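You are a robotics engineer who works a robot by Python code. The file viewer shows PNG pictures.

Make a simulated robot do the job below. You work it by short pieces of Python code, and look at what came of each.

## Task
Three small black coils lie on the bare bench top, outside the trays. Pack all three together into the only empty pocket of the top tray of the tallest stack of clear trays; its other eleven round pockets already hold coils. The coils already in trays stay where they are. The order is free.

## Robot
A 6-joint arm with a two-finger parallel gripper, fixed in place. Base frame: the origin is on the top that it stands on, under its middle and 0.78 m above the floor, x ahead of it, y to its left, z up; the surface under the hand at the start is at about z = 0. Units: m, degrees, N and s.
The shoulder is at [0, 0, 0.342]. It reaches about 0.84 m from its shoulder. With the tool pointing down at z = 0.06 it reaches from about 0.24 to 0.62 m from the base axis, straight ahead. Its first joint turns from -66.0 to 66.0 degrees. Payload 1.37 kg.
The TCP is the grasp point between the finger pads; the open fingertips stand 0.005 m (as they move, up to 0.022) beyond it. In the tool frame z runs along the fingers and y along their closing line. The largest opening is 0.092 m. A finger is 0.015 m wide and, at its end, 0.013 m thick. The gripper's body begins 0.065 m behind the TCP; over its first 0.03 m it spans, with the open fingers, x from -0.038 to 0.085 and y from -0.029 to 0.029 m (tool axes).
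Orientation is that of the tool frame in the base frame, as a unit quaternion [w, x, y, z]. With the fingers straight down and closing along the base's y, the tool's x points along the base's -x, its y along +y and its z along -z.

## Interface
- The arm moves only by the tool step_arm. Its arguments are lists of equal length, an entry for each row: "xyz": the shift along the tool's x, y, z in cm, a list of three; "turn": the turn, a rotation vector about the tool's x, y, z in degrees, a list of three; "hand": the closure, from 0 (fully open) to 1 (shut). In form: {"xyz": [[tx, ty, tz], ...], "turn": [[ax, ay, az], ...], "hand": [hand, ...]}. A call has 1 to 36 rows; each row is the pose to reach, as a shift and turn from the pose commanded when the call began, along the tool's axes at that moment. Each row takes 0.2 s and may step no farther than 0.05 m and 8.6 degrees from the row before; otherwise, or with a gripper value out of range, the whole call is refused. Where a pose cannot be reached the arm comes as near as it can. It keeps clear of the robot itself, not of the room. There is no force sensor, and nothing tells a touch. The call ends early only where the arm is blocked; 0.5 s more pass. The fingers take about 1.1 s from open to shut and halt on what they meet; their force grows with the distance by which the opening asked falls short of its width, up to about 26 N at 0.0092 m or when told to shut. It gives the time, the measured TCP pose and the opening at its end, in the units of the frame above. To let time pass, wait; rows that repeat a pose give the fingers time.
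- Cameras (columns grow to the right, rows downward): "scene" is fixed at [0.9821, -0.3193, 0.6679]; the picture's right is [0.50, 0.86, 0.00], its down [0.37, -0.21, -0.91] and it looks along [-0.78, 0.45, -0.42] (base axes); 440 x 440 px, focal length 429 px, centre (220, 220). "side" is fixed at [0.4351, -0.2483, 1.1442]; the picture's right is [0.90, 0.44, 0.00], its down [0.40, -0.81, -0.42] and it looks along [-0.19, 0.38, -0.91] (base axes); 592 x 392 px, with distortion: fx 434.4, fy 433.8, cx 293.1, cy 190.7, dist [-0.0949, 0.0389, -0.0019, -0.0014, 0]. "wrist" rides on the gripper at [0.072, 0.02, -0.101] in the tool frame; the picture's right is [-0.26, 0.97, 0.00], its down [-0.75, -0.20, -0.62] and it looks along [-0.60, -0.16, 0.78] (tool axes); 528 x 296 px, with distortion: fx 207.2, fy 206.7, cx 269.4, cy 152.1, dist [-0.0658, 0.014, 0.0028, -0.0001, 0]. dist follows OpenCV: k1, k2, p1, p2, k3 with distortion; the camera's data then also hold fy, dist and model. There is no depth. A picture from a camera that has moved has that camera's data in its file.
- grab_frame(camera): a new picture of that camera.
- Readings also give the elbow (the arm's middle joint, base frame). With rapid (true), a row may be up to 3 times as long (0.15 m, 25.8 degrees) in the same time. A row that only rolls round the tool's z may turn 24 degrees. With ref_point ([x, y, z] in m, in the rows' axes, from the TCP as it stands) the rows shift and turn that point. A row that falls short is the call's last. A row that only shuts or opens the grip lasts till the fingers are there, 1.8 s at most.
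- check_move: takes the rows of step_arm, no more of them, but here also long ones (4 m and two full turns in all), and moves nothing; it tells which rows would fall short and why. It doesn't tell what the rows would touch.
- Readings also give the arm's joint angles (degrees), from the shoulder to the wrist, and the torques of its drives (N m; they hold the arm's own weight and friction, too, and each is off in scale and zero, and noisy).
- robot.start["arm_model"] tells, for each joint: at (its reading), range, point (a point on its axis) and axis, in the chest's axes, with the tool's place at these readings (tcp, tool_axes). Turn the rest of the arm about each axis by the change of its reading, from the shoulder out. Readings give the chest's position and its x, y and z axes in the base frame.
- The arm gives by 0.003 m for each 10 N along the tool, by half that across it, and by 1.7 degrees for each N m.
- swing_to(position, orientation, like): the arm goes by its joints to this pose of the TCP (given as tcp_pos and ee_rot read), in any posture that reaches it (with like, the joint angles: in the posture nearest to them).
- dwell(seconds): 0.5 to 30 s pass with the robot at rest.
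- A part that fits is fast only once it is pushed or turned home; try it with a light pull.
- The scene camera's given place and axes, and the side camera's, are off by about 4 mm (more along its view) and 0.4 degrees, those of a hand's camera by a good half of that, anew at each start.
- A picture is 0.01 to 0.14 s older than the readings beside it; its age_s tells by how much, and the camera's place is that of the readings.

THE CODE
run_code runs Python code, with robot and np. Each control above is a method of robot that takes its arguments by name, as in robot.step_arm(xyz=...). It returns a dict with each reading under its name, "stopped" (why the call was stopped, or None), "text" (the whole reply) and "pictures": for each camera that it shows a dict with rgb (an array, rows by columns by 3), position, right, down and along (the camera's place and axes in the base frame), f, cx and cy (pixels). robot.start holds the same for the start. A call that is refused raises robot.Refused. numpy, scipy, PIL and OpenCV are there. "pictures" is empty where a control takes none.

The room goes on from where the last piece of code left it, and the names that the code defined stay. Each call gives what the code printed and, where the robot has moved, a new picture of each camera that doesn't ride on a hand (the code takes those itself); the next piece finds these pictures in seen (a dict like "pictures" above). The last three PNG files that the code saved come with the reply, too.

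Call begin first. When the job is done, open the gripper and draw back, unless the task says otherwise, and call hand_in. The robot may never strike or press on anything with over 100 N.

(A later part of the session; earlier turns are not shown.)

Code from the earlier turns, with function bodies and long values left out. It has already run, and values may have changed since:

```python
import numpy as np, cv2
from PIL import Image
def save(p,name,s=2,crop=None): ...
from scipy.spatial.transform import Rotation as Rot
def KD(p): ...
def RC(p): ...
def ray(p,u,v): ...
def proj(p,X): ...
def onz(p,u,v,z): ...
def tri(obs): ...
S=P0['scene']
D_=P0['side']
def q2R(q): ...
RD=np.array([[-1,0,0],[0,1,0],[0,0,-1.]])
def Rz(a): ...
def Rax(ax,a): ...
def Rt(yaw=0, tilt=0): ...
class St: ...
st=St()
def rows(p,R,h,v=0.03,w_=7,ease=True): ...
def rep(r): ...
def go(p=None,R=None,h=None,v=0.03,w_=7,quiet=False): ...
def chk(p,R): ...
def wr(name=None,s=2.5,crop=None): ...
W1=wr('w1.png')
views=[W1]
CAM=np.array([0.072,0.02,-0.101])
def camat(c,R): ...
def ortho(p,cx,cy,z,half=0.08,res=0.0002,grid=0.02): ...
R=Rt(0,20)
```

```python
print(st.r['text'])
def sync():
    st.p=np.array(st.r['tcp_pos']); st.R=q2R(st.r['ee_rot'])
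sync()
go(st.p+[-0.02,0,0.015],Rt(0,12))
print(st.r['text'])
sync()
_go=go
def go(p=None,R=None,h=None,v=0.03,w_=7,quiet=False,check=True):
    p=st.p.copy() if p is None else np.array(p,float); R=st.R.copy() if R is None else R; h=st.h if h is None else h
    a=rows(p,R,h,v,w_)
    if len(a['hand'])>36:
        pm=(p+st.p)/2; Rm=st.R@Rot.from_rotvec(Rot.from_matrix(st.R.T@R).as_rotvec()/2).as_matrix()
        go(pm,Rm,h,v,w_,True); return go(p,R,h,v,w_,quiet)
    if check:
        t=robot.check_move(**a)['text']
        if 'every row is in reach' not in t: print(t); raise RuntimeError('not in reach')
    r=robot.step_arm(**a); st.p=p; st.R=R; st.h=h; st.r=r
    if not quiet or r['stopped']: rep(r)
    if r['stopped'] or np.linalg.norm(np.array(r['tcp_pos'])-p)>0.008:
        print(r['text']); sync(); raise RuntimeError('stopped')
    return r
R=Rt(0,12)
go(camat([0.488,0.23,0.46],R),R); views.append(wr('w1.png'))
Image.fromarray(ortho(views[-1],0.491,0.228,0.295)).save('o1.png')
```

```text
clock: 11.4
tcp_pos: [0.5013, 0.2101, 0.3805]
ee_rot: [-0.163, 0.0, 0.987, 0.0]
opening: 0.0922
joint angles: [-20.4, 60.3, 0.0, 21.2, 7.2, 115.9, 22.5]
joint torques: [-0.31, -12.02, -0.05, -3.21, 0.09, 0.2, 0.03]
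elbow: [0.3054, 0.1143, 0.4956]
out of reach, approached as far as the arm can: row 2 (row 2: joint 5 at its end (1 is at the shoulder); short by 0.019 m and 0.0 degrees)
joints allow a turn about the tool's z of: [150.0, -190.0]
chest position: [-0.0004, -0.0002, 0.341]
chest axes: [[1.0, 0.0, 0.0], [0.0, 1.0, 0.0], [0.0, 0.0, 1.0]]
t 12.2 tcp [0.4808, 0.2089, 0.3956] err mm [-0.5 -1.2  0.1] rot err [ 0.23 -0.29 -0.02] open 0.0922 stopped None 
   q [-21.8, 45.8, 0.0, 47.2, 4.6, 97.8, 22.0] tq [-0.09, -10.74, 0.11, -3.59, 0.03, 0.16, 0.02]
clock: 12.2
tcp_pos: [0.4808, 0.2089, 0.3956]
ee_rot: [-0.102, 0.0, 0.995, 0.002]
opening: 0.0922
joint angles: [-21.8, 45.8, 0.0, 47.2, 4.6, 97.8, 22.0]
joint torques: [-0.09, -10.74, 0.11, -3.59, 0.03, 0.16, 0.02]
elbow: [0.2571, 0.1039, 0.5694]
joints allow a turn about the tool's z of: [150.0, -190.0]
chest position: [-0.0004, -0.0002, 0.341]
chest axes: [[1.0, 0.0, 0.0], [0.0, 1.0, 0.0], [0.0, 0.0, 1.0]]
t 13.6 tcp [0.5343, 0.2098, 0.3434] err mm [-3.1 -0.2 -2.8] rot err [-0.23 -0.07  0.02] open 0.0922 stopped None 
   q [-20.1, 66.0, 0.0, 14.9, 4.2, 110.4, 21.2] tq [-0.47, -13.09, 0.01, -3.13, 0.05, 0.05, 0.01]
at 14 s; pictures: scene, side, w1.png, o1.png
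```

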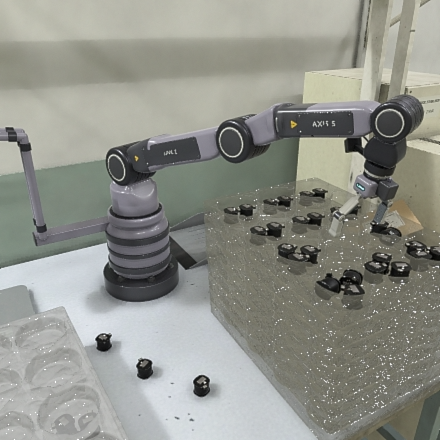

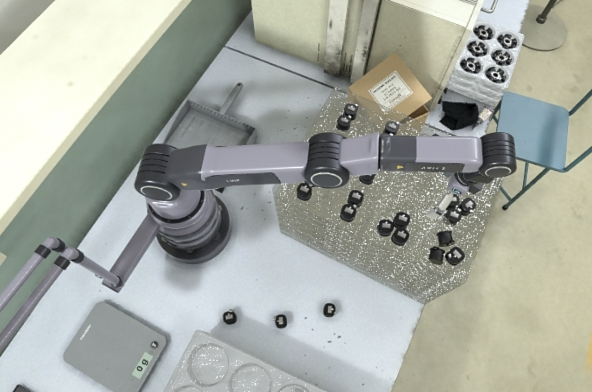

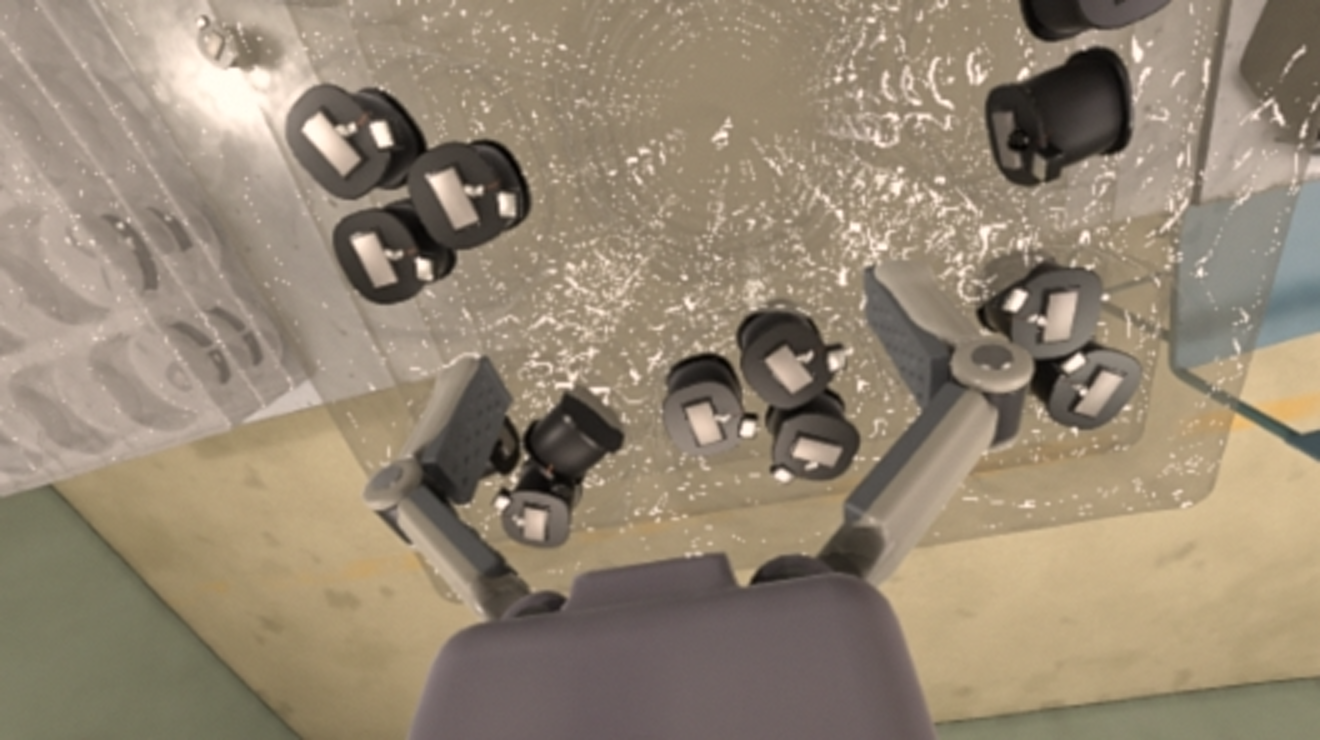

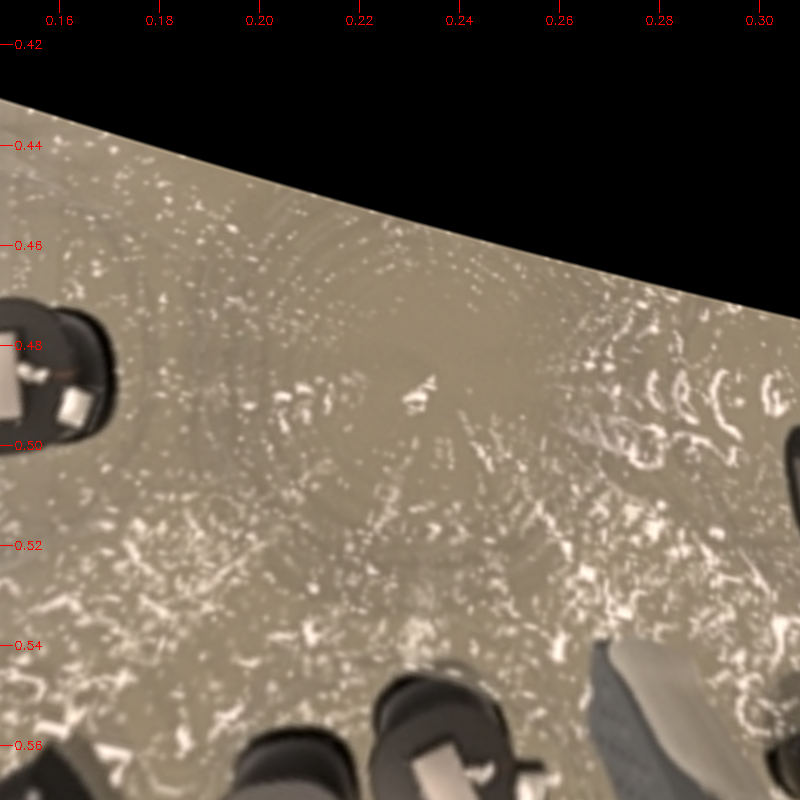

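```python
go([0.49,0.21,0.38],Rt(0,10))
for (p,yaw,t) in [([0.48,0.23,0.37],25,15),([0.48,0.25,0.37],60,12),([0.47,0.25,0.38],90,8),([0.46,0.23,0.37],25,5),([0.48,0.19,0.37],-30,15),([0.47,0.19,0.37],-65,12),([0.48,0.2,0.36],-10,15)]:
    try:
        go(p,Rt(yaw,t)); views.append(wr())
    except RuntimeError as e: print(e)
ims=[ortho(v,0.487,0.232,0.295,half=0.075,res=0.0004) for v in views]
while len(ims)%4: ims.append(ims[0]*0)
Image.fromarray(np.vstack([np.hstack(ims[i:i+4]) for i in range(0,len(ims),4)])).save('o1.png')
```

```text
t 14.8 tcp [0.4896, 0.2111, 0.3795] err mm [-0.4  1.1 -0.5] rot err [-0.11  0.55  0.01] open 0.0922 stopped None 
   q [-22.0, 47.2, 0.0, 47.6, 3.8, 95.1, 22.1] tq [-0.33, -11.4, 0.13, -3.38, 0.08, 0.06, 0.02]
t 16.3 tcp [0.4786, 0.2301, 0.3704] err mm [-1.4  0.1  0.4] rot err [-0.15  0.26 -0.06] open 0.0922 stopped None 
   q [-25.6, 51.9, 0.0, 40.5, 0.2, 103.0, 0.7] tq [-0.03, -11.94, 0.03, -3.05, 0.01, 0.09, 0.08]
t 18.4 tcp [0.479, 0.2502, 0.3712] err mm [-1.   0.2  1.2] rot err [-0.07  0.42  0.06] open 0.0922 stopped None 
   q [-29.8, 49.9, 0.0, 44.1, -5.9, 96.7, -30.5] tq [-0.49, -11.25, 0.07, -3.63, -0.11, 0.15, -0.01]
t 20.0 tcp [0.4684, 0.2515, 0.3805] err mm [-1.6  1.5  0.5] rot err [ 0.13  0.24 -0.1 ] open 0.0922 stopped None 
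   q [-30.7, 42.1, 0.0, 57.1, -6.7, 85.1, -58.5] tq [0.09, -10.69, 0.0, -3.44, -0.04, 0.0, 0.01]
t 22.7 tcp [0.4589, 0.2308, 0.3716] err mm [-1.1  0.8  1.6] rot err [-0.16  0.36 -0.27] open 0.0922 stopped None 
   q [-26.5, 39.4, 0.0, 64.0, 0.3, 81.9, 1.7] tq [0.06, -10.62, 0.1, -3.4, -0.04, 0.12, 0.02]
t 25.1 tcp [0.4797, 0.191, 0.3699] err mm [-0.3  1.  -0.1] rot err [-0.27  0.31 -0.12] open 0.0922 stopped None 
   q [-17.6, 43.2, 0.0, 58.0, 10.9, 89.3, 46.6] tq [0.27, -11.19, 0.02, -3.48, 0.2, 0.07, 0.04]
t 27.0 tcp [0.4694, 0.1891, 0.371] err mm [-0.6 -0.9  1. ] rot err [-0.25  0.27  0.09] open 0.0922 stopped None 
   q [-17.6, 35.6, 0.0, 71.9, 12.2, 74.7, 79.2] tq [-0.6, -10.05, 0.08, -3.31, 0.05, -0.08, 0.05]
t 29.2 tcp [0.4799, 0.2014, 0.3598] err mm [-0.1  1.4 -0.2] rot err [-0.13  0.12  0.18] open 0.0922 stopped None 
   q [-20.1, 46.5, 0.0, 53.5, 7.3, 93.3, 29.6] tq [-0.23, -11.54, -0.08, -3.23, 0.05, 0.1, 0.02]
at 29 s; pictures: scene, side, o1.png
```

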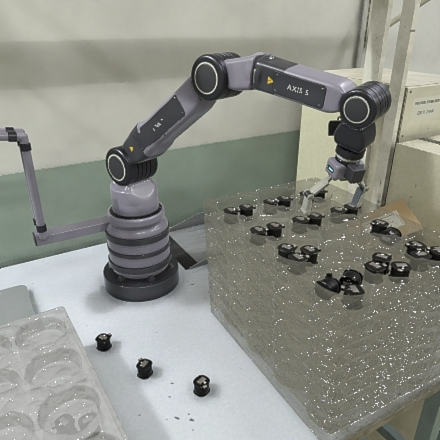

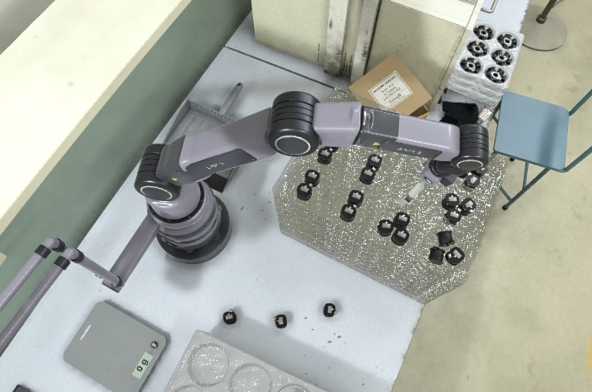

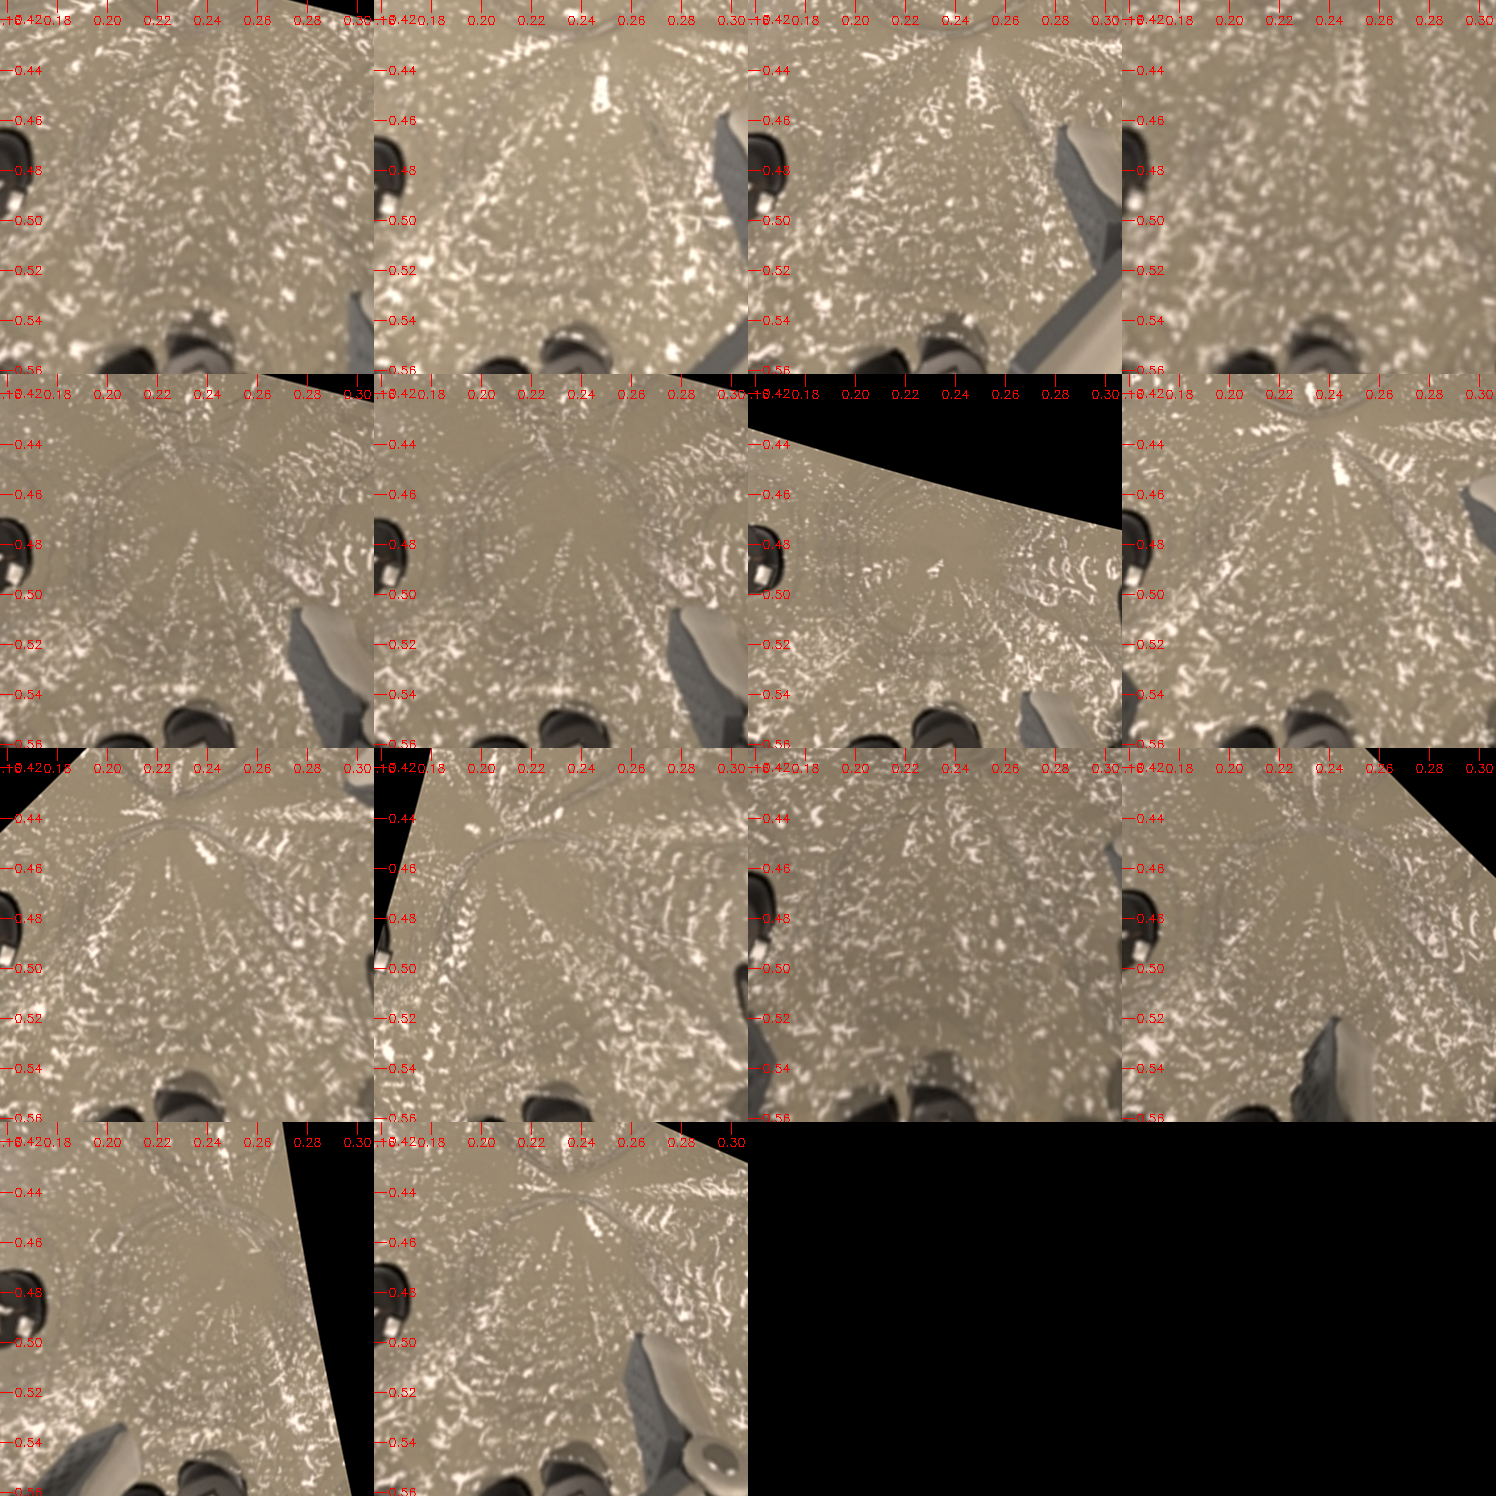

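```python
from scipy.optimize import least_squares
from scipy import ndimage as ndi
sp={'r1a':(762,475),'r1b':(780,438),'r1c':(812,385),'r1d':(831,352),'r2a':(871,527),'r2b':(890,490),'r2c':(919,435),'r2d':(937,399),'r2e':(963,347),'r2f':(980,315),
'r3a':(964,566),'r3b':(1005,547),'r3c':(1001,590),'r3d':(1064,363),'r4a':(1128,498),'r4b':(1171,513),'r4c':(1136,539),'r4d':(1158,419),'r4e':(1199,416),'r4f':(1181,451),'r4g':(1142,638)}
X0={k:onz(D_,u/2.5,v/2.5,0.305) for k,(u,v) in sp.items()}
def plate(p,X,dbg=None):
    half=0.022;res=0.00025
    im=ortho(p,X[0],X[1],X[2],half,res,0); g=im.astype(float).mean(2)
    n=g.shape[0]
    cen=g[n//4:3*n//4,n//4:3*n//4]
    lo=np.percentile(cen,15); hi=np.percentile(cen,88)
    if hi-lo<50 or (im.sum(2)==0).mean()>0.05: return None,im
    m=(g>(lo+hi)/2).astype(np.uint8)
    m=cv2.morphologyEx(m,cv2.MORPH_OPEN,cv2.getStructuringElement(cv2.MORPH_ELLIPSE,(21,21)))
    lab,k=ndi.label(m); best=None
    for i in range(1,k+1):
        yy,xx=np.nonzero(lab==i); A=len(yy)*res*res*1e6
        if yy.min()==0 or xx.min()==0 or yy.max()==n-1 or xx.max()==n-1: continue
        d=np.hypot(yy.mean()-n/2,xx.mean()-n/2)*res
        if 95<A<200 and d<0.011:
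            ev=np.linalg.eigvalsh(np.cov(np.stack([yy,xx])))
            if 1.6<np.sqrt(ev[1]/ev[0])<2.8: best=(yy.mean(),xx.mean(),A)
    if best is None: return None,im
    P=np.array([X[0]-half+(best[0]+.5)*res,X[1]-half+(best[1]+.5)*res,X[2]])
    cv2.circle(im,(int(best[1]),int(best[0])),3,(255,0,0),-1)
    return proj(p,P)[0],im
obs=[];tiles=[]
for i,v in enumerate(views):
    for k,X in X0.items():
        if (X-v['position'])@v['along']<0.05: continue
        u=proj(v,X)[0]
        if not(0<u[0]<528 and 0<u[1]<296): continue
        uv,im=plate(v,X+[0,0,-0.004])
        if uv is not None: obs.append((i,k,uv)); tiles.append(cv2.resize(im,(88,88)))
print(len(obs))
while len(tiles)%16: tiles.append(tiles[0]*0)
Image.fromarray(np.vstack([np.hstack(tiles[i:i+16]) for i in range(0,len(tiles),16)])).save('o1.png')
def corr(p,c):
    q=dict(p); M=Rot.from_rotvec(c[:3]).as_matrix()@RC(p)
    q['position']=np.array(p['position'])+RC(p).T@c[3:6]
    q['right'],q['down'],q['along']=M
    return q
keys=[k for k in X0 if sum(o[1]==k for o in obs)>=3]
ob=[o for o in obs if o[1] in keys]
def fres(x):
    c=x[:6]; pv=x[6:6+6*len(views)].reshape(-1,6); X=x[6+6*len(views):].reshape(-1,3)
    vs=[corr(v,c+pv[i]) for i,v in enumerate(views)]
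    r=[(proj(vs[i],X[keys.index(k)])[0]-uv)/0.4 for i,k,uv in ob]
    return np.concatenate([np.ravel(r),c[:3]/np.radians(0.3),c[3:]/0.003,(pv[:,:3]/np.radians(0.08)).ravel(),(pv[:,3:]/0.0004).ravel()])
x0=np.concatenate([np.zeros(6+6*len(views))]+[X0[k] for k in keys])
sol=least_squares(fres,x0,loss='soft_l1',x_scale=0.001)
cW=sol.x[:6]; PV=sol.x[6:6+6*len(views)].reshape(-1,6); XP=dict(zip(keys,sol.x[6+6*len(views):].reshape(-1,3)))
print('rot',np.degrees(cW[:3]),'pos',cW[3:],'rms px',np.sqrt(np.mean((sol.fun[:2*len(ob)]*0.4)**2)))
for k in keys: print(k,XP[k],XP[k]-X0[k],sum(o[1]==k for o in ob))
```

```text
115
rot [ 0.0321 -0.2893 -0.3962] pos [-0.0002  0.0028  0.002 ] rms px 0.11093795775243735
r2a [0.3792 0.1135 0.2945] [-0.0058  0.0004 -0.0105] 5
r2b [0.3808 0.1524 0.2948] [-0.0053  0.0008 -0.0102] 6
r2c [0.383  0.2163 0.2952] [-0.0053  0.0048 -0.0098] 5
r2d [0.3843 0.2546 0.2963] [-0.0048  0.0026 -0.0087] 3
r2e [0.3869 0.3179 0.2975] [-0.0036  0.0047 -0.0075] 4
r2f [0.3884 0.3557 0.298 ] [-0.0038  0.0029 -0.007 ] 4
r3a [0.4634 0.1184 0.2976] [-0.0048  0.0033 -0.0074] 11
r3b [0.4893 0.1492 0.2983] [-0.0037  0.0031 -0.0067] 13
r3c [0.4994 0.1146 0.2985] [-0.004   0.0056 -0.0065] 8
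r3d [0.4773 0.3442 0.2972] [-0.0021  0.0053 -0.0078] 8
r4a [0.5726 0.2378 0.2964] [-0.0006  0.0022 -0.0086] 9
r4b [0.6078 0.2417 0.2982] [-0.0036  0.003  -0.0068] 6
r4c [0.5876 0.2041 0.296 ] [-0.0035  0.0019 -0.009 ] 8
r4d [0.5741 0.3281 0.2968] [-0.0003  0.0062 -0.0082] 6
r4e [0.606  0.3426 0.2981] [-0.0013  0.001  -0.0069] 7
r4f [0.6002 0.3031 0.2978] [-0.0022  0.0029 -0.0072] 6
at 29 s; pictures: o1.png
```

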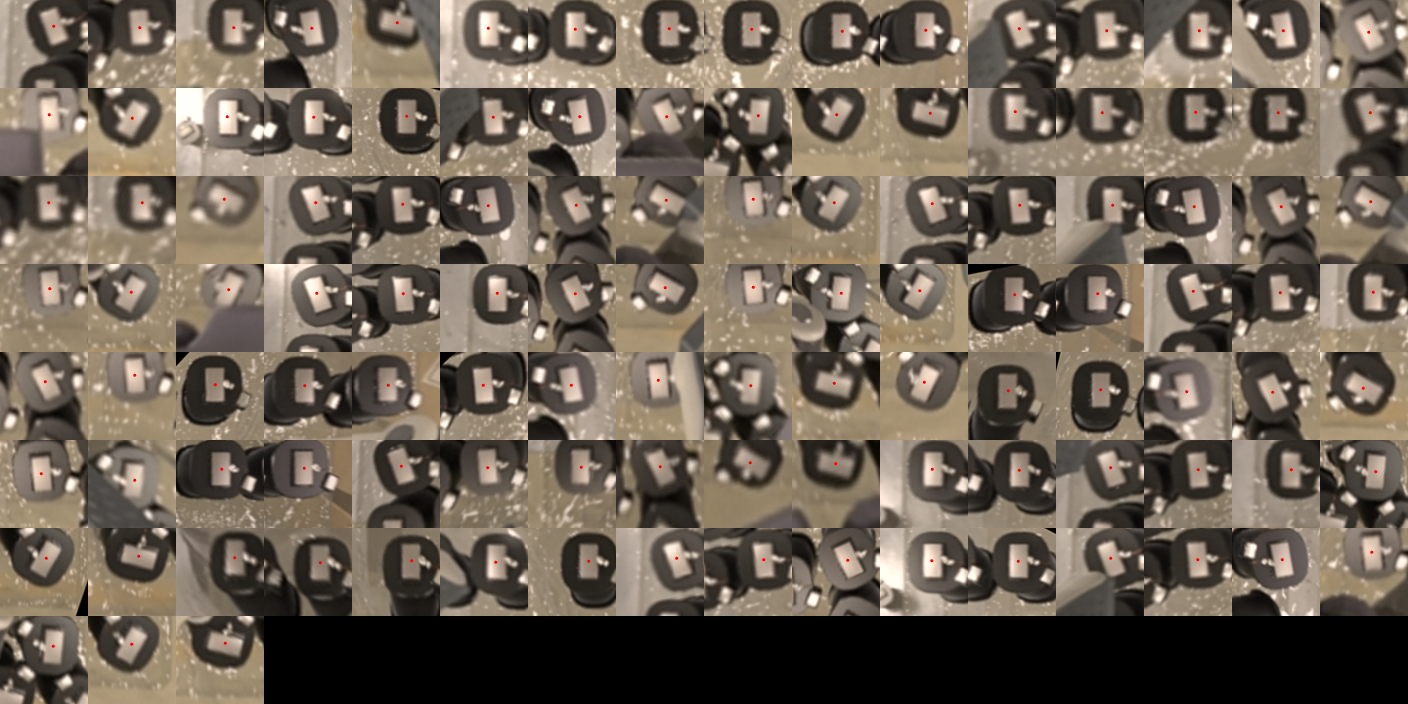

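```python
cv_=[corr(v,cW+PV[i]) for i,v in enumerate(views)]
def comp(z,cx=0.487,cy=0.232,half=0.11,res=0.0003,idx=None):
    L=[]
    for i,v in enumerate(cv_):
        if idx and i not in idx: continue
        g=ortho(v,cx,cy,z,half,res,0).astype(np.float32).mean(2)
        med=cv2.medianBlur(g.astype(np.uint8),41).astype(np.float32)
        d=(g-med)/np.maximum(med,1)
        bad=(g<0.8*np.median(g[g>0]))|(d>0.05)
        bad=cv2.dilate(bad.astype(np.uint8),np.ones((3,3)))>0
        d[bad]=np.nan; L.append(d)
    m=np.nanmean(L,0); m=np.nan_to_num(m)
    return np.clip(128+cv2.GaussianBlur(m,(0,0),1)*2500,0,255).astype(np.uint8)
import warnings; warnings.filterwarnings('ignore')
Image.fromarray(np.vstack([np.hstack([comp(0.275),comp(0.283)]),np.hstack([comp(0.29),comp(0.297)])])).save('o1.png')
Image.fromarray(np.hstack([ortho(cv_[4],0.487,0.232,0.287,0.08,0.0002),ortho(cv_[2],0.385,0.232,0.287,0.08,0.0002)])).save('o2.png')
save(S,'a.png',6,(260,210,440,320))
```

```text
at 29 s; pictures: o1.png, o2.png, a.png
```

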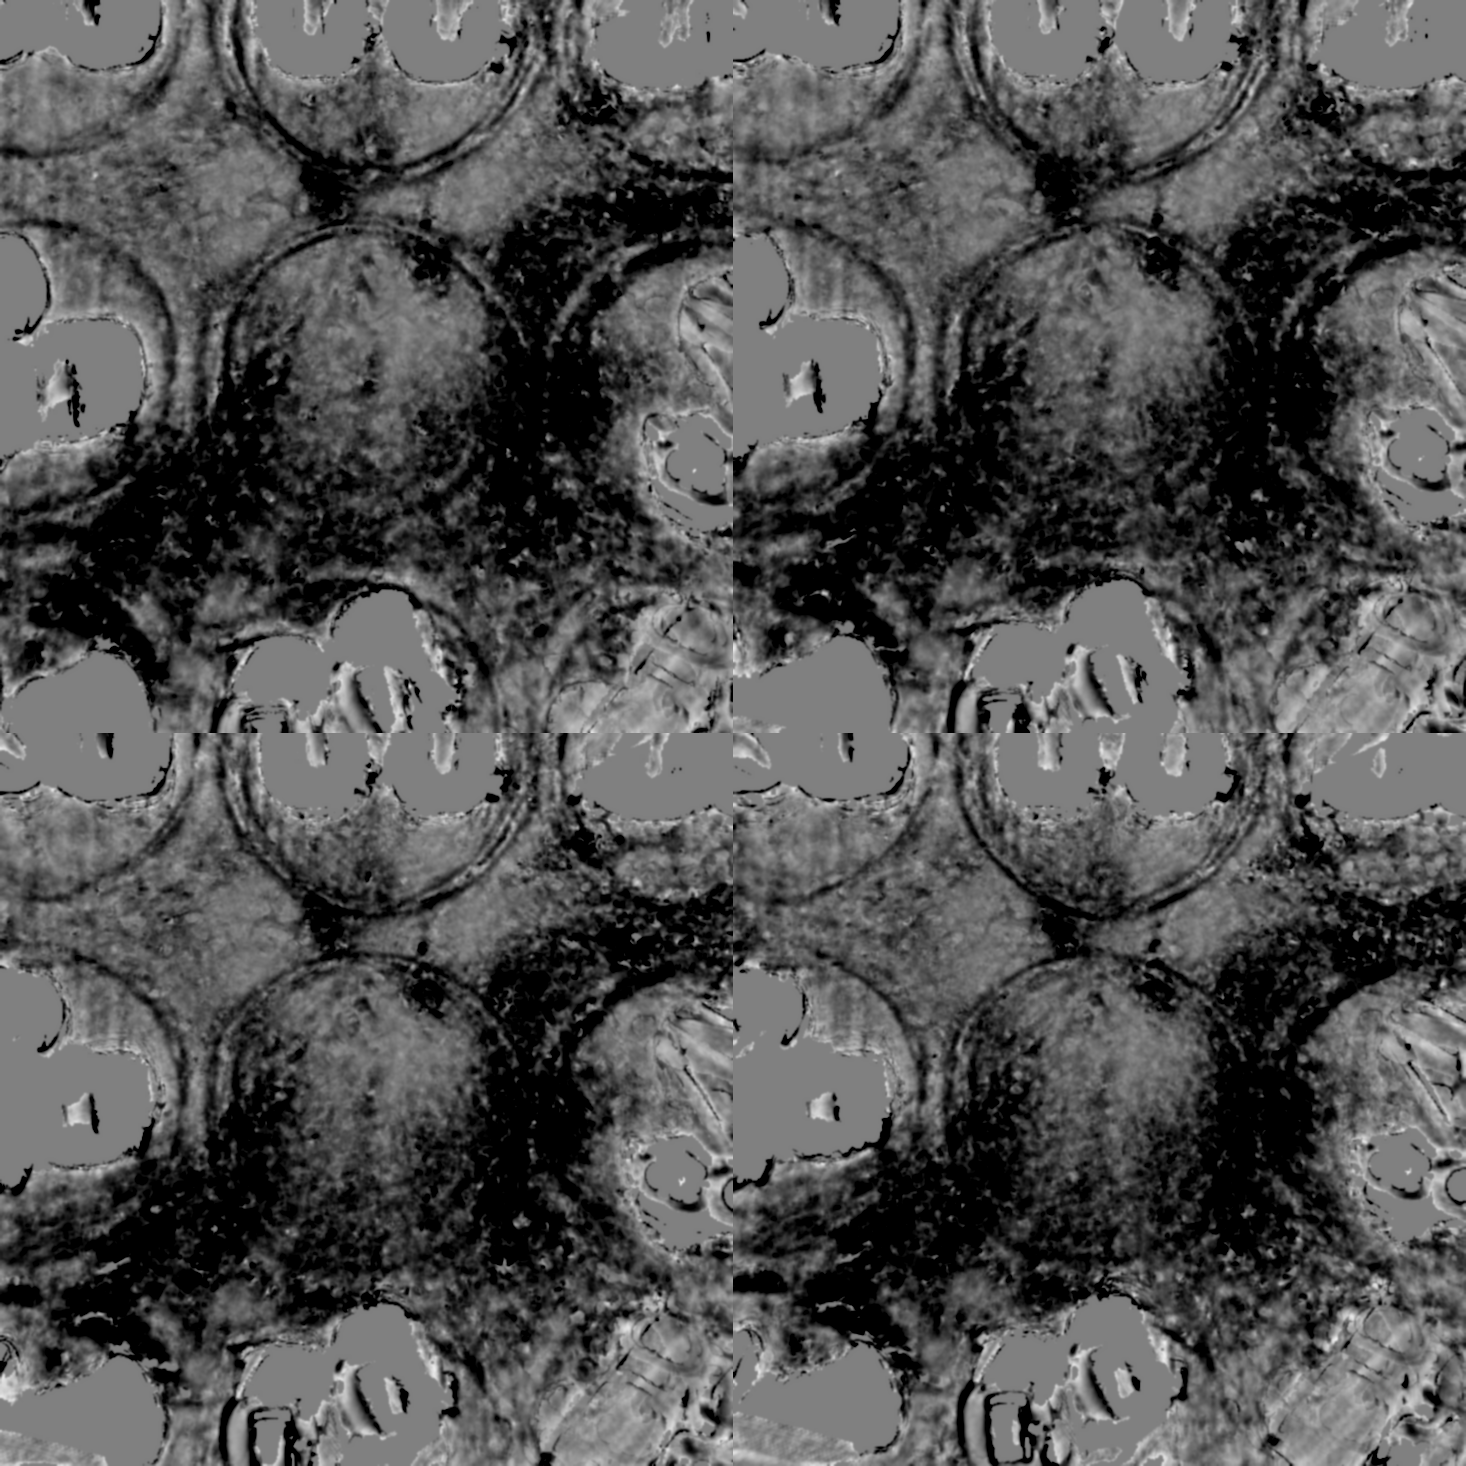

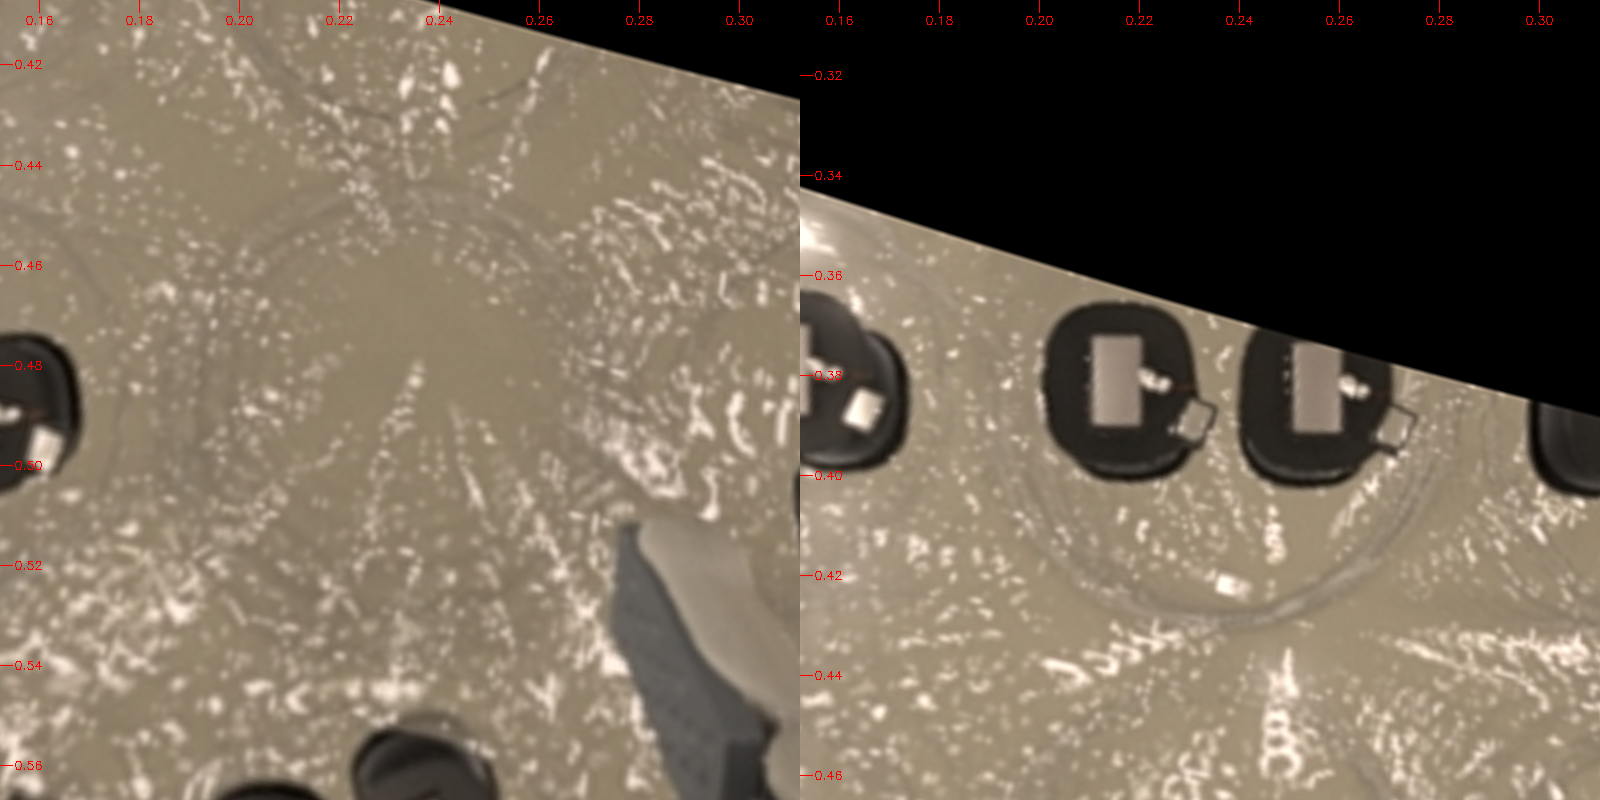

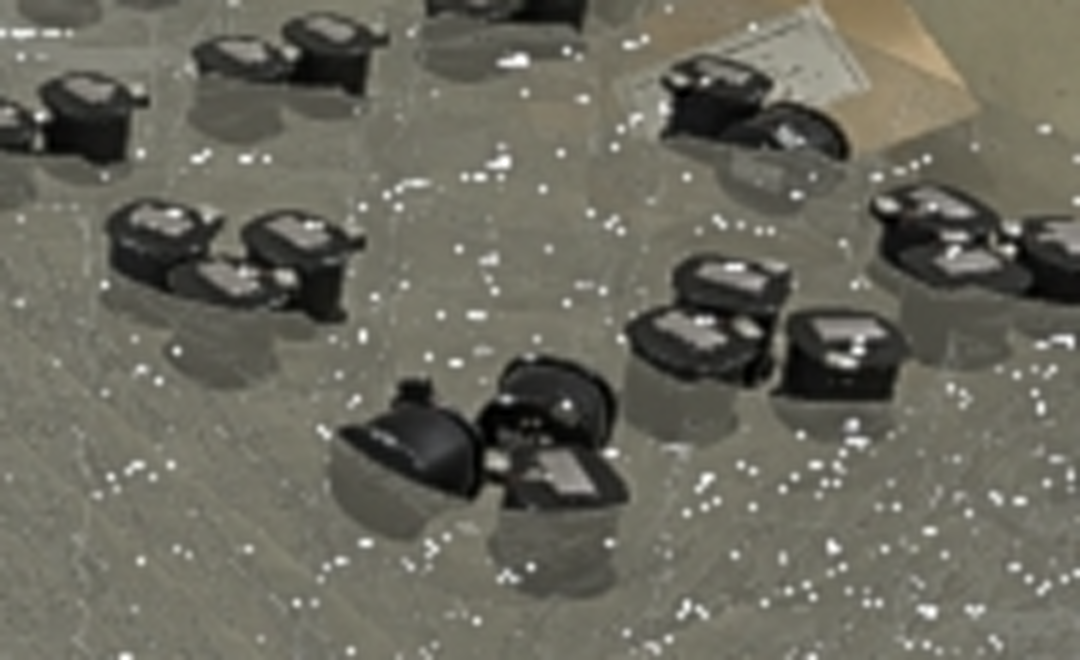

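```python
PC=np.array([0.4886,0.232])
go([0.44,0.15,0.40],Rt(0,5),quiet=True)
go([0.38,-0.08,0.38],Rt(0,10),quiet=True)
bv=[]
go([0.36,-0.10,0.22],Rt(0,15)); bv.append(wr('w1.png'))
go([0.36,-0.10,0.15],Rt(20,15)); bv.append(wr('w2.png'))
save(S,'a.png',4,(0,290,160,440))
```

```text
t 35.1 tcp [0.3579, -0.0978, 0.2217] err mm [-2.1  2.2  1.7] rot err [-0.13  0.17 -0.1 ] open 0.0922 stopped None 
   q [13.5, 34.9, 0.0, 109.0, -4.7, 50.9, -9.9] tq [0.01, -8.59, 0.15, -2.67, -0.04, 0.13, 0.01]
t 36.5 tcp [0.3574, -0.0985, 0.1518] err mm [-2.6  1.5  1.8] rot err [-0.19  0.26  0.11] open 0.0922 stopped None 
   q [11.2, 43.4, 0.0, 111.9, -12.8, 38.6, -20.3] tq [-0.41, -8.93, 0.08, -1.77, -0.06, 0.04, 0.05]
at 36 s; pictures: scene, side, w1.png, w2.png, a.png
```

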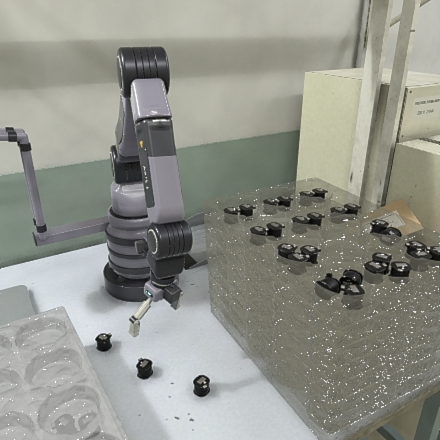

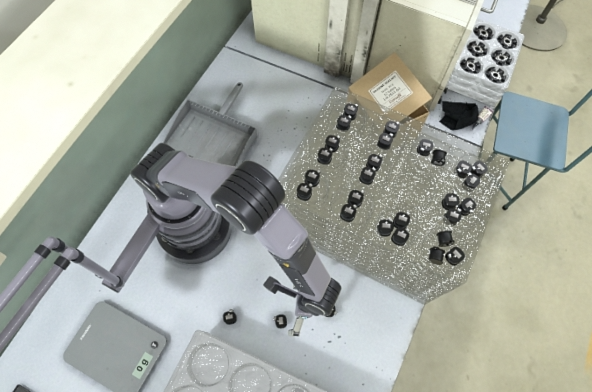

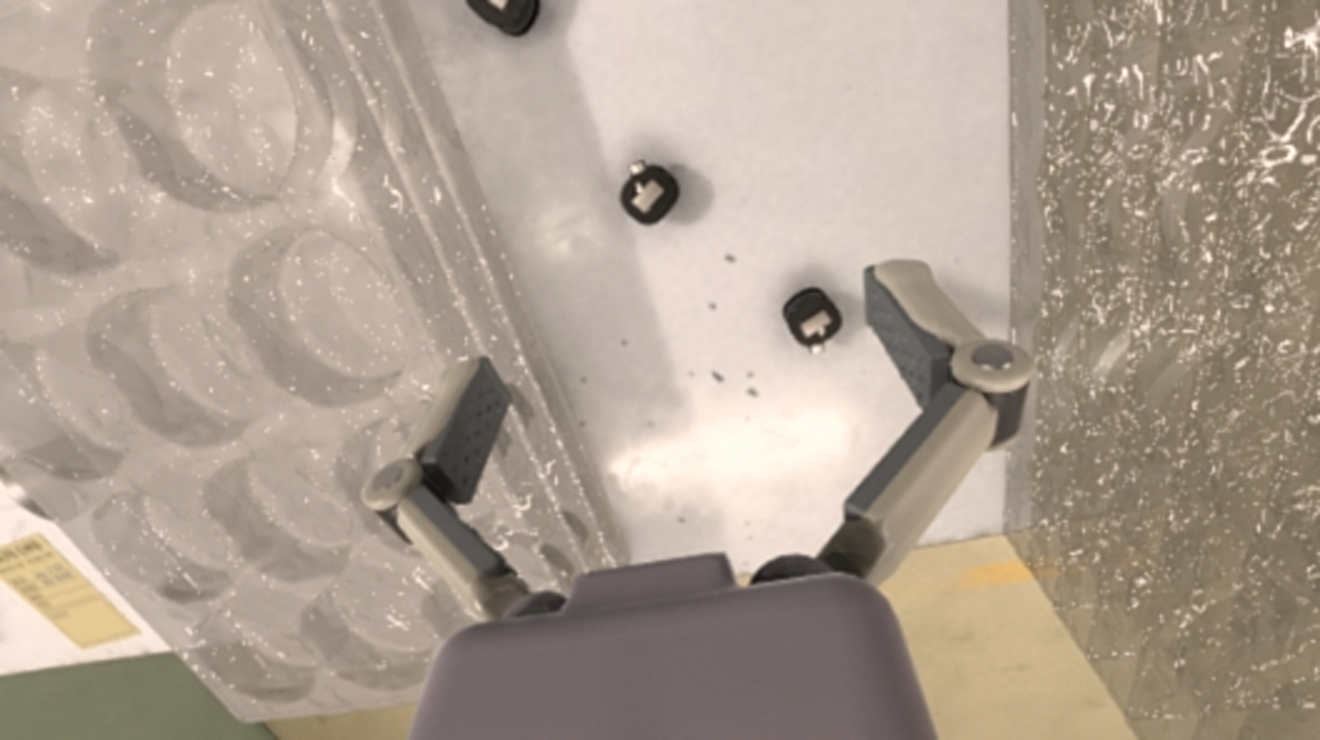

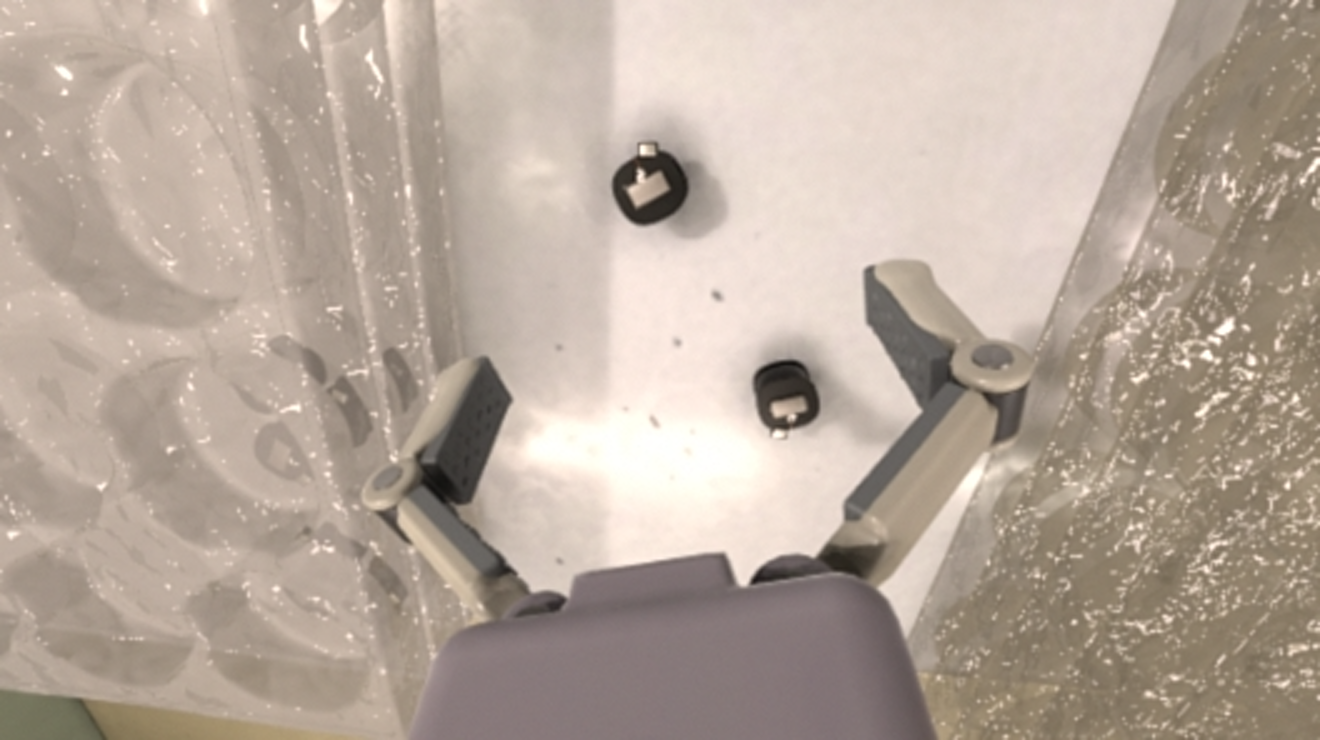

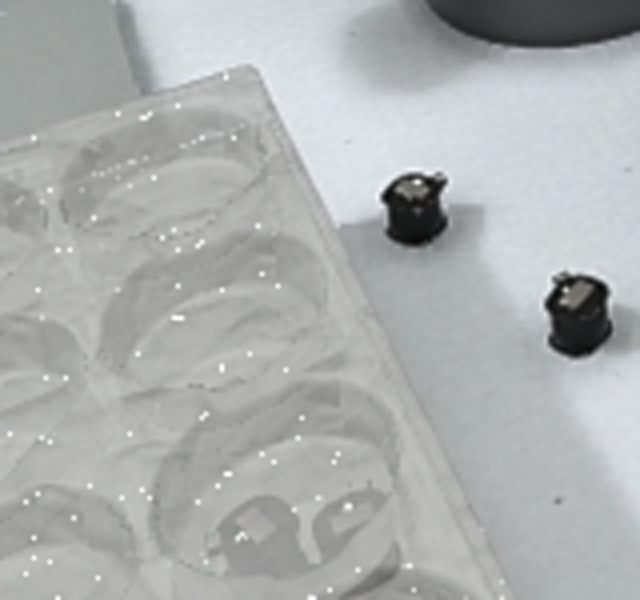

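```python
print('low corner',tri([(S,63,306.3),(D_,493/2.5,826/2.5)]))
def W(name=None,s=2.5,crop=None): return corr(wr(name,s,crop),cW)
bv=[corr(v,cW) for v in bv]
go([0.345,-0.115,0.10],Rt(26,12)); bv.append(W())
go([0.32,-0.12,0.10],Rt(26,0)); bv.append(W())
go([0.42,-0.05,0.11],Rt(26,0)); bv.append(W())
go([0.445,-0.045,0.10],Rt(26,14)); bv.append(W())
def locate(X,vs):
    X=np.array(X,float)
    for it in range(2):
        o=[]
        for v in vs:
            u=proj(v,X)[0]
            if (X-v['position'])@v['along']<0.05 or not(0<u[0]<528 and 0<u[1]<296): continue
            uv,_=plate(v,X)
            if uv is not None: o.append((v,*uv))
        X,e=tri(o)
    return X,np.round(np.array(e)*1000,2)
C2,e=locate([0.333,-0.117,0.034],bv); print(C2,e)
C3,e=locate([0.429,-0.038,0.034],bv); print(C3,e)
Image.fromarray(np.vstack([np.hstack([ortho(v,C2[0],C2[1],C2[2],0.035,0.0001,0.01) for v in bv[2:4]]),np.hstack([ortho(v,C3[0],C3[1],C3[2],0.035,0.0001,0.01) for v in bv[4:6]])])).save('o1.png')
```

```text
low corner (array([ 0.1846, -0.2338,  0.1265]), [np.float64(0.00012505118047785994), np.float64(0.00012505118047784872)])
t 37.5 tcp [0.3407, -0.1156, 0.1029] err mm [-4.3 -0.6  2.9] rot err [ 0.22  0.3  -0.11] open 0.0922 stopped None 
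   q [14.5, 48.7, 0.0, 116.3, -18.0, 25.6, -23.4] tq [-0.31, -9.7, 0.04, -1.34, 0.02, 0.09, -0.02]
t 38.8 tcp [0.3189, -0.12, 0.1018] err mm [-1.1  0.   1.8] rot err [-0.05  0.22 -0.12] open 0.0922 stopped None 
   q [20.5, 45.5, 0.0, 127.6, -1.5, 7.3, -44.9] tq [-0.31, -8.95, 0.09, -0.87, -0.08, -0.04, 0.06]
t 40.6 tcp [0.417, -0.0499, 0.1111] err mm [-3.   0.1  1.1] rot err [-0.24  0.53 -0.12] open 0.0922 stopped None 
   q [6.7, 48.8, 0.0, 109.6, -0.4, 22.1, -32.2] tq [-0.41, -9.4, -0.13, -2.31, 0.06, -0.02, -0.03]
t 41.6 tcp [0.4424, -0.0445, 0.1012] err mm [-2.6  0.5  1.2] rot err [-0.28  0.32 -0.13] open 0.0922 stopped None 
   q [2.8, 56.4, 0.0, 92.5, -9.8, 44.2, -20.9] tq [-0.19, -10.95, 0.02, -1.91, -0.08, 0.1, 0.04]
[ 0.3316 -0.1198  0.0269] [0.69 0.99 1.21]
[ 0.4293 -0.0401  0.0302] [0.52 0.51 0.39 0.44]
at 42 s; pictures: scene, side, o1.png
```

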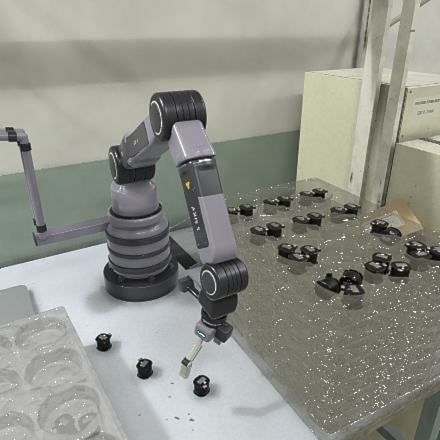

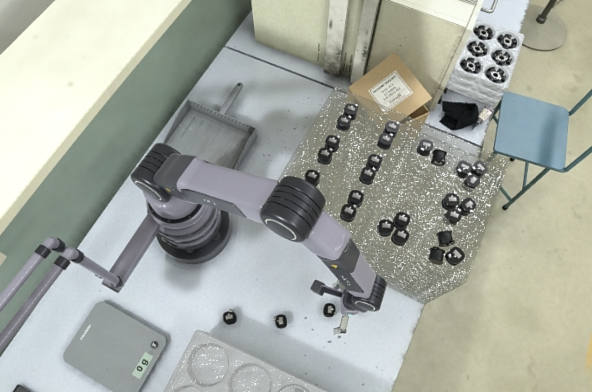

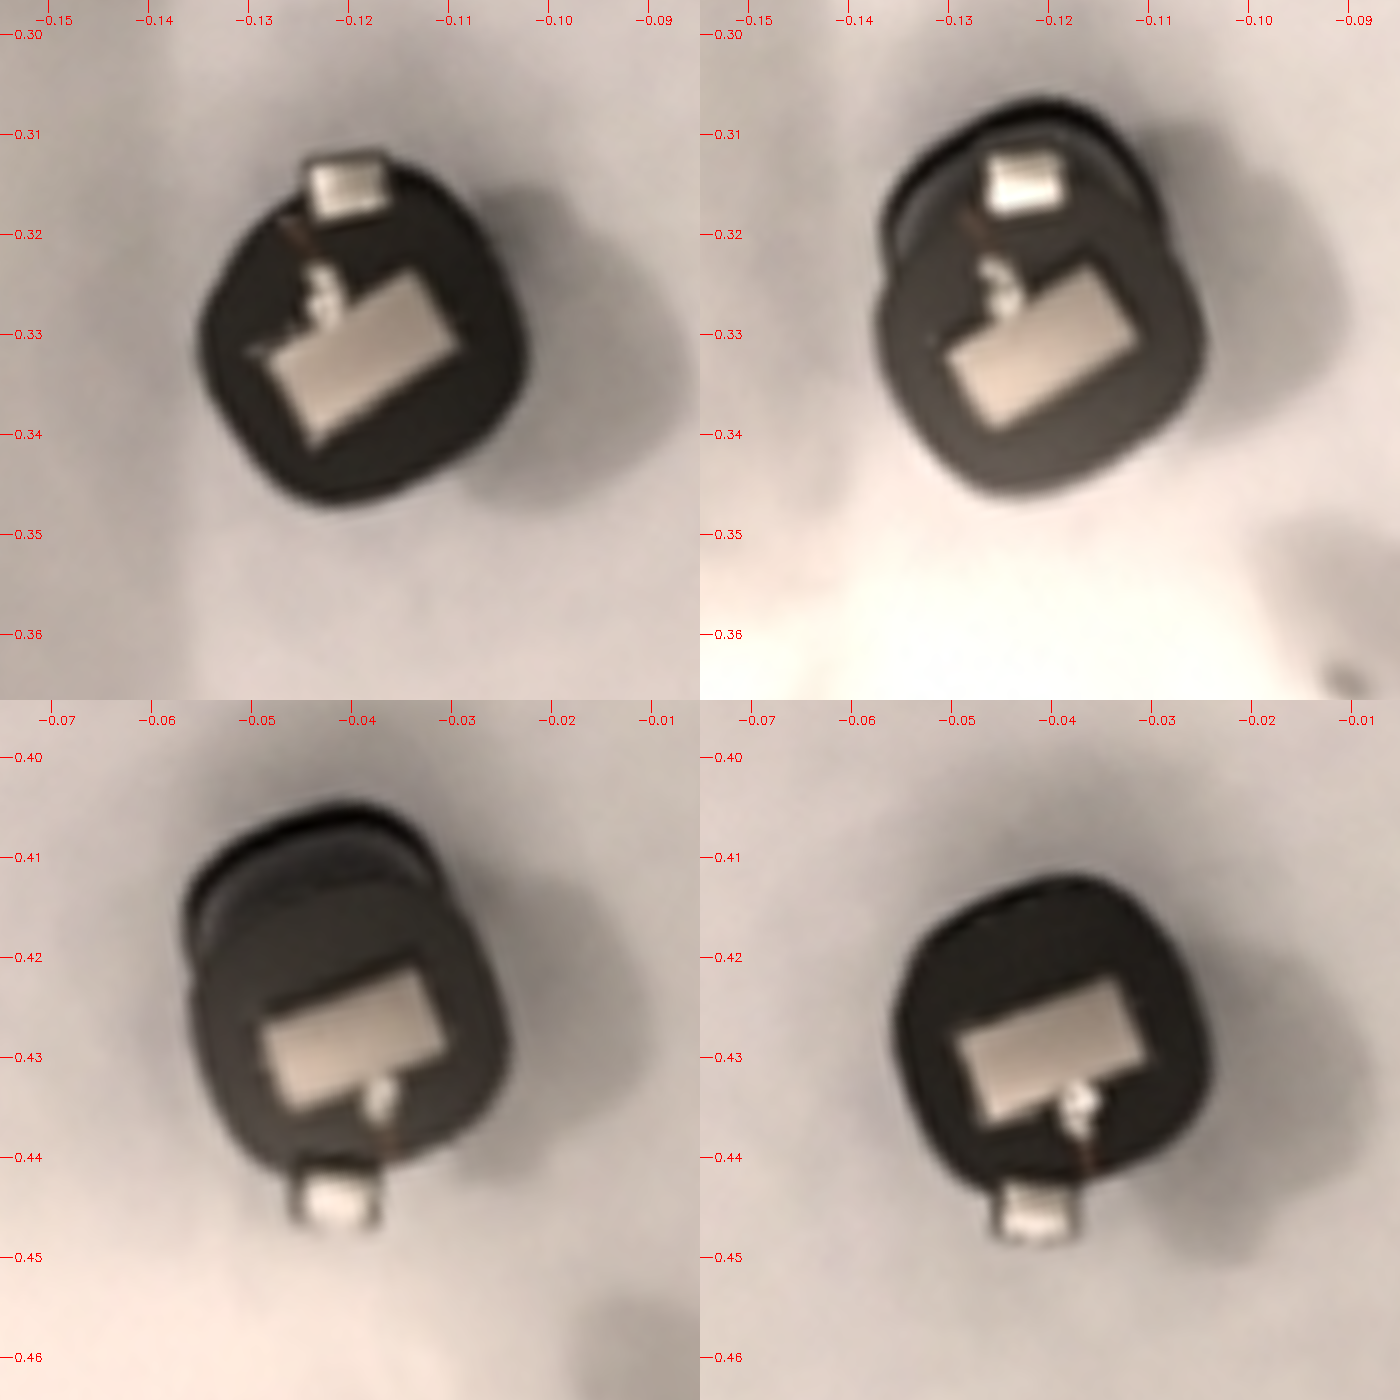

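```python
def fine(p,R,n=3,tol=0.0006,**k):
    p=np.array(p,float)
    go(p,R,quiet=True,**k)
    for i in range(n):
        e=np.array(st.r['tcp_pos'])-p; er=np.degrees(Rot.from_matrix(q2R(st.r['ee_rot'])@R.T).magnitude())
        if np.linalg.norm(e)<tol and er<0.4: break
        sync(); go(p,R,quiet=True)
    rep(st.r)
def hand(h,n=3):
    r=robot.step_arm(xyz=[[0,0,0]]*n,turn=[[0,0,0]]*n,hand=[float(h)]*n); st.h=h; st.r=r; rep(r); return r
go([0.40,-0.08,0.19],Rt(10,5),quiet=True)
fine([0.36,-0.10,0.20],Rt(0,5))
hand(0.66); F1=W('w1.png'); F1r=st.r
hand(0.45); F2=W('w2.png'); F2r=st.r
go([0.25,-0.16,0.19],Rt(-30,12)); bv.append(W('w3.png'))
```

```text
t 45.8 tcp [0.3599, -0.0987, 0.2007] err mm [-0.1  1.3  0.7] rot err [-0.11 -0.19  0.12] open 0.0922 stopped None 
   q [14.7, 33.6, 0.0, 116.9, -2.4, 34.1, -12.7] tq [-0.51, -8.37, 0.05, -1.91, -0.06, -0.02, 0.03]
t 47.4 tcp [0.3599, -0.0986, 0.2006] err mm [-0.1  1.4  0.6] rot err [-0.11 -0.19  0.12] open 0.0317 stopped None 
   q [14.7, 33.6, 0.0, 116.9, -2.4, 34.1, -12.7] tq [-0.2, -8.21, 0.0, -2.13, -0.01, 0.05, 0.0]
t 48.6 tcp [0.3599, -0.0986, 0.2006] err mm [-0.1  1.4  0.6] rot err [-0.11 -0.19  0.12] open 0.0505 stopped None 
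   q [14.7, 33.6, 0.0, 116.9, -2.4, 34.1, -12.7] tq [-0.26, -8.24, 0.09, -2.43, 0.01, 0.04, 0.05]
t 50.4 tcp [0.2485, -0.1612, 0.1895] err mm [-1.5 -1.2 -0.5] rot err [-0.31  0.08  0.31] open 0.0505 stopped None 
   q [32.5, 31.0, 0.0, 128.8, -1.4, 32.1, -1.4] tq [-0.33, -7.4, 0.03, -1.64, -0.07, 0.09, 0.03]
at 50 s; pictures: scene, side, w1.png, w2.png, w3.png
```

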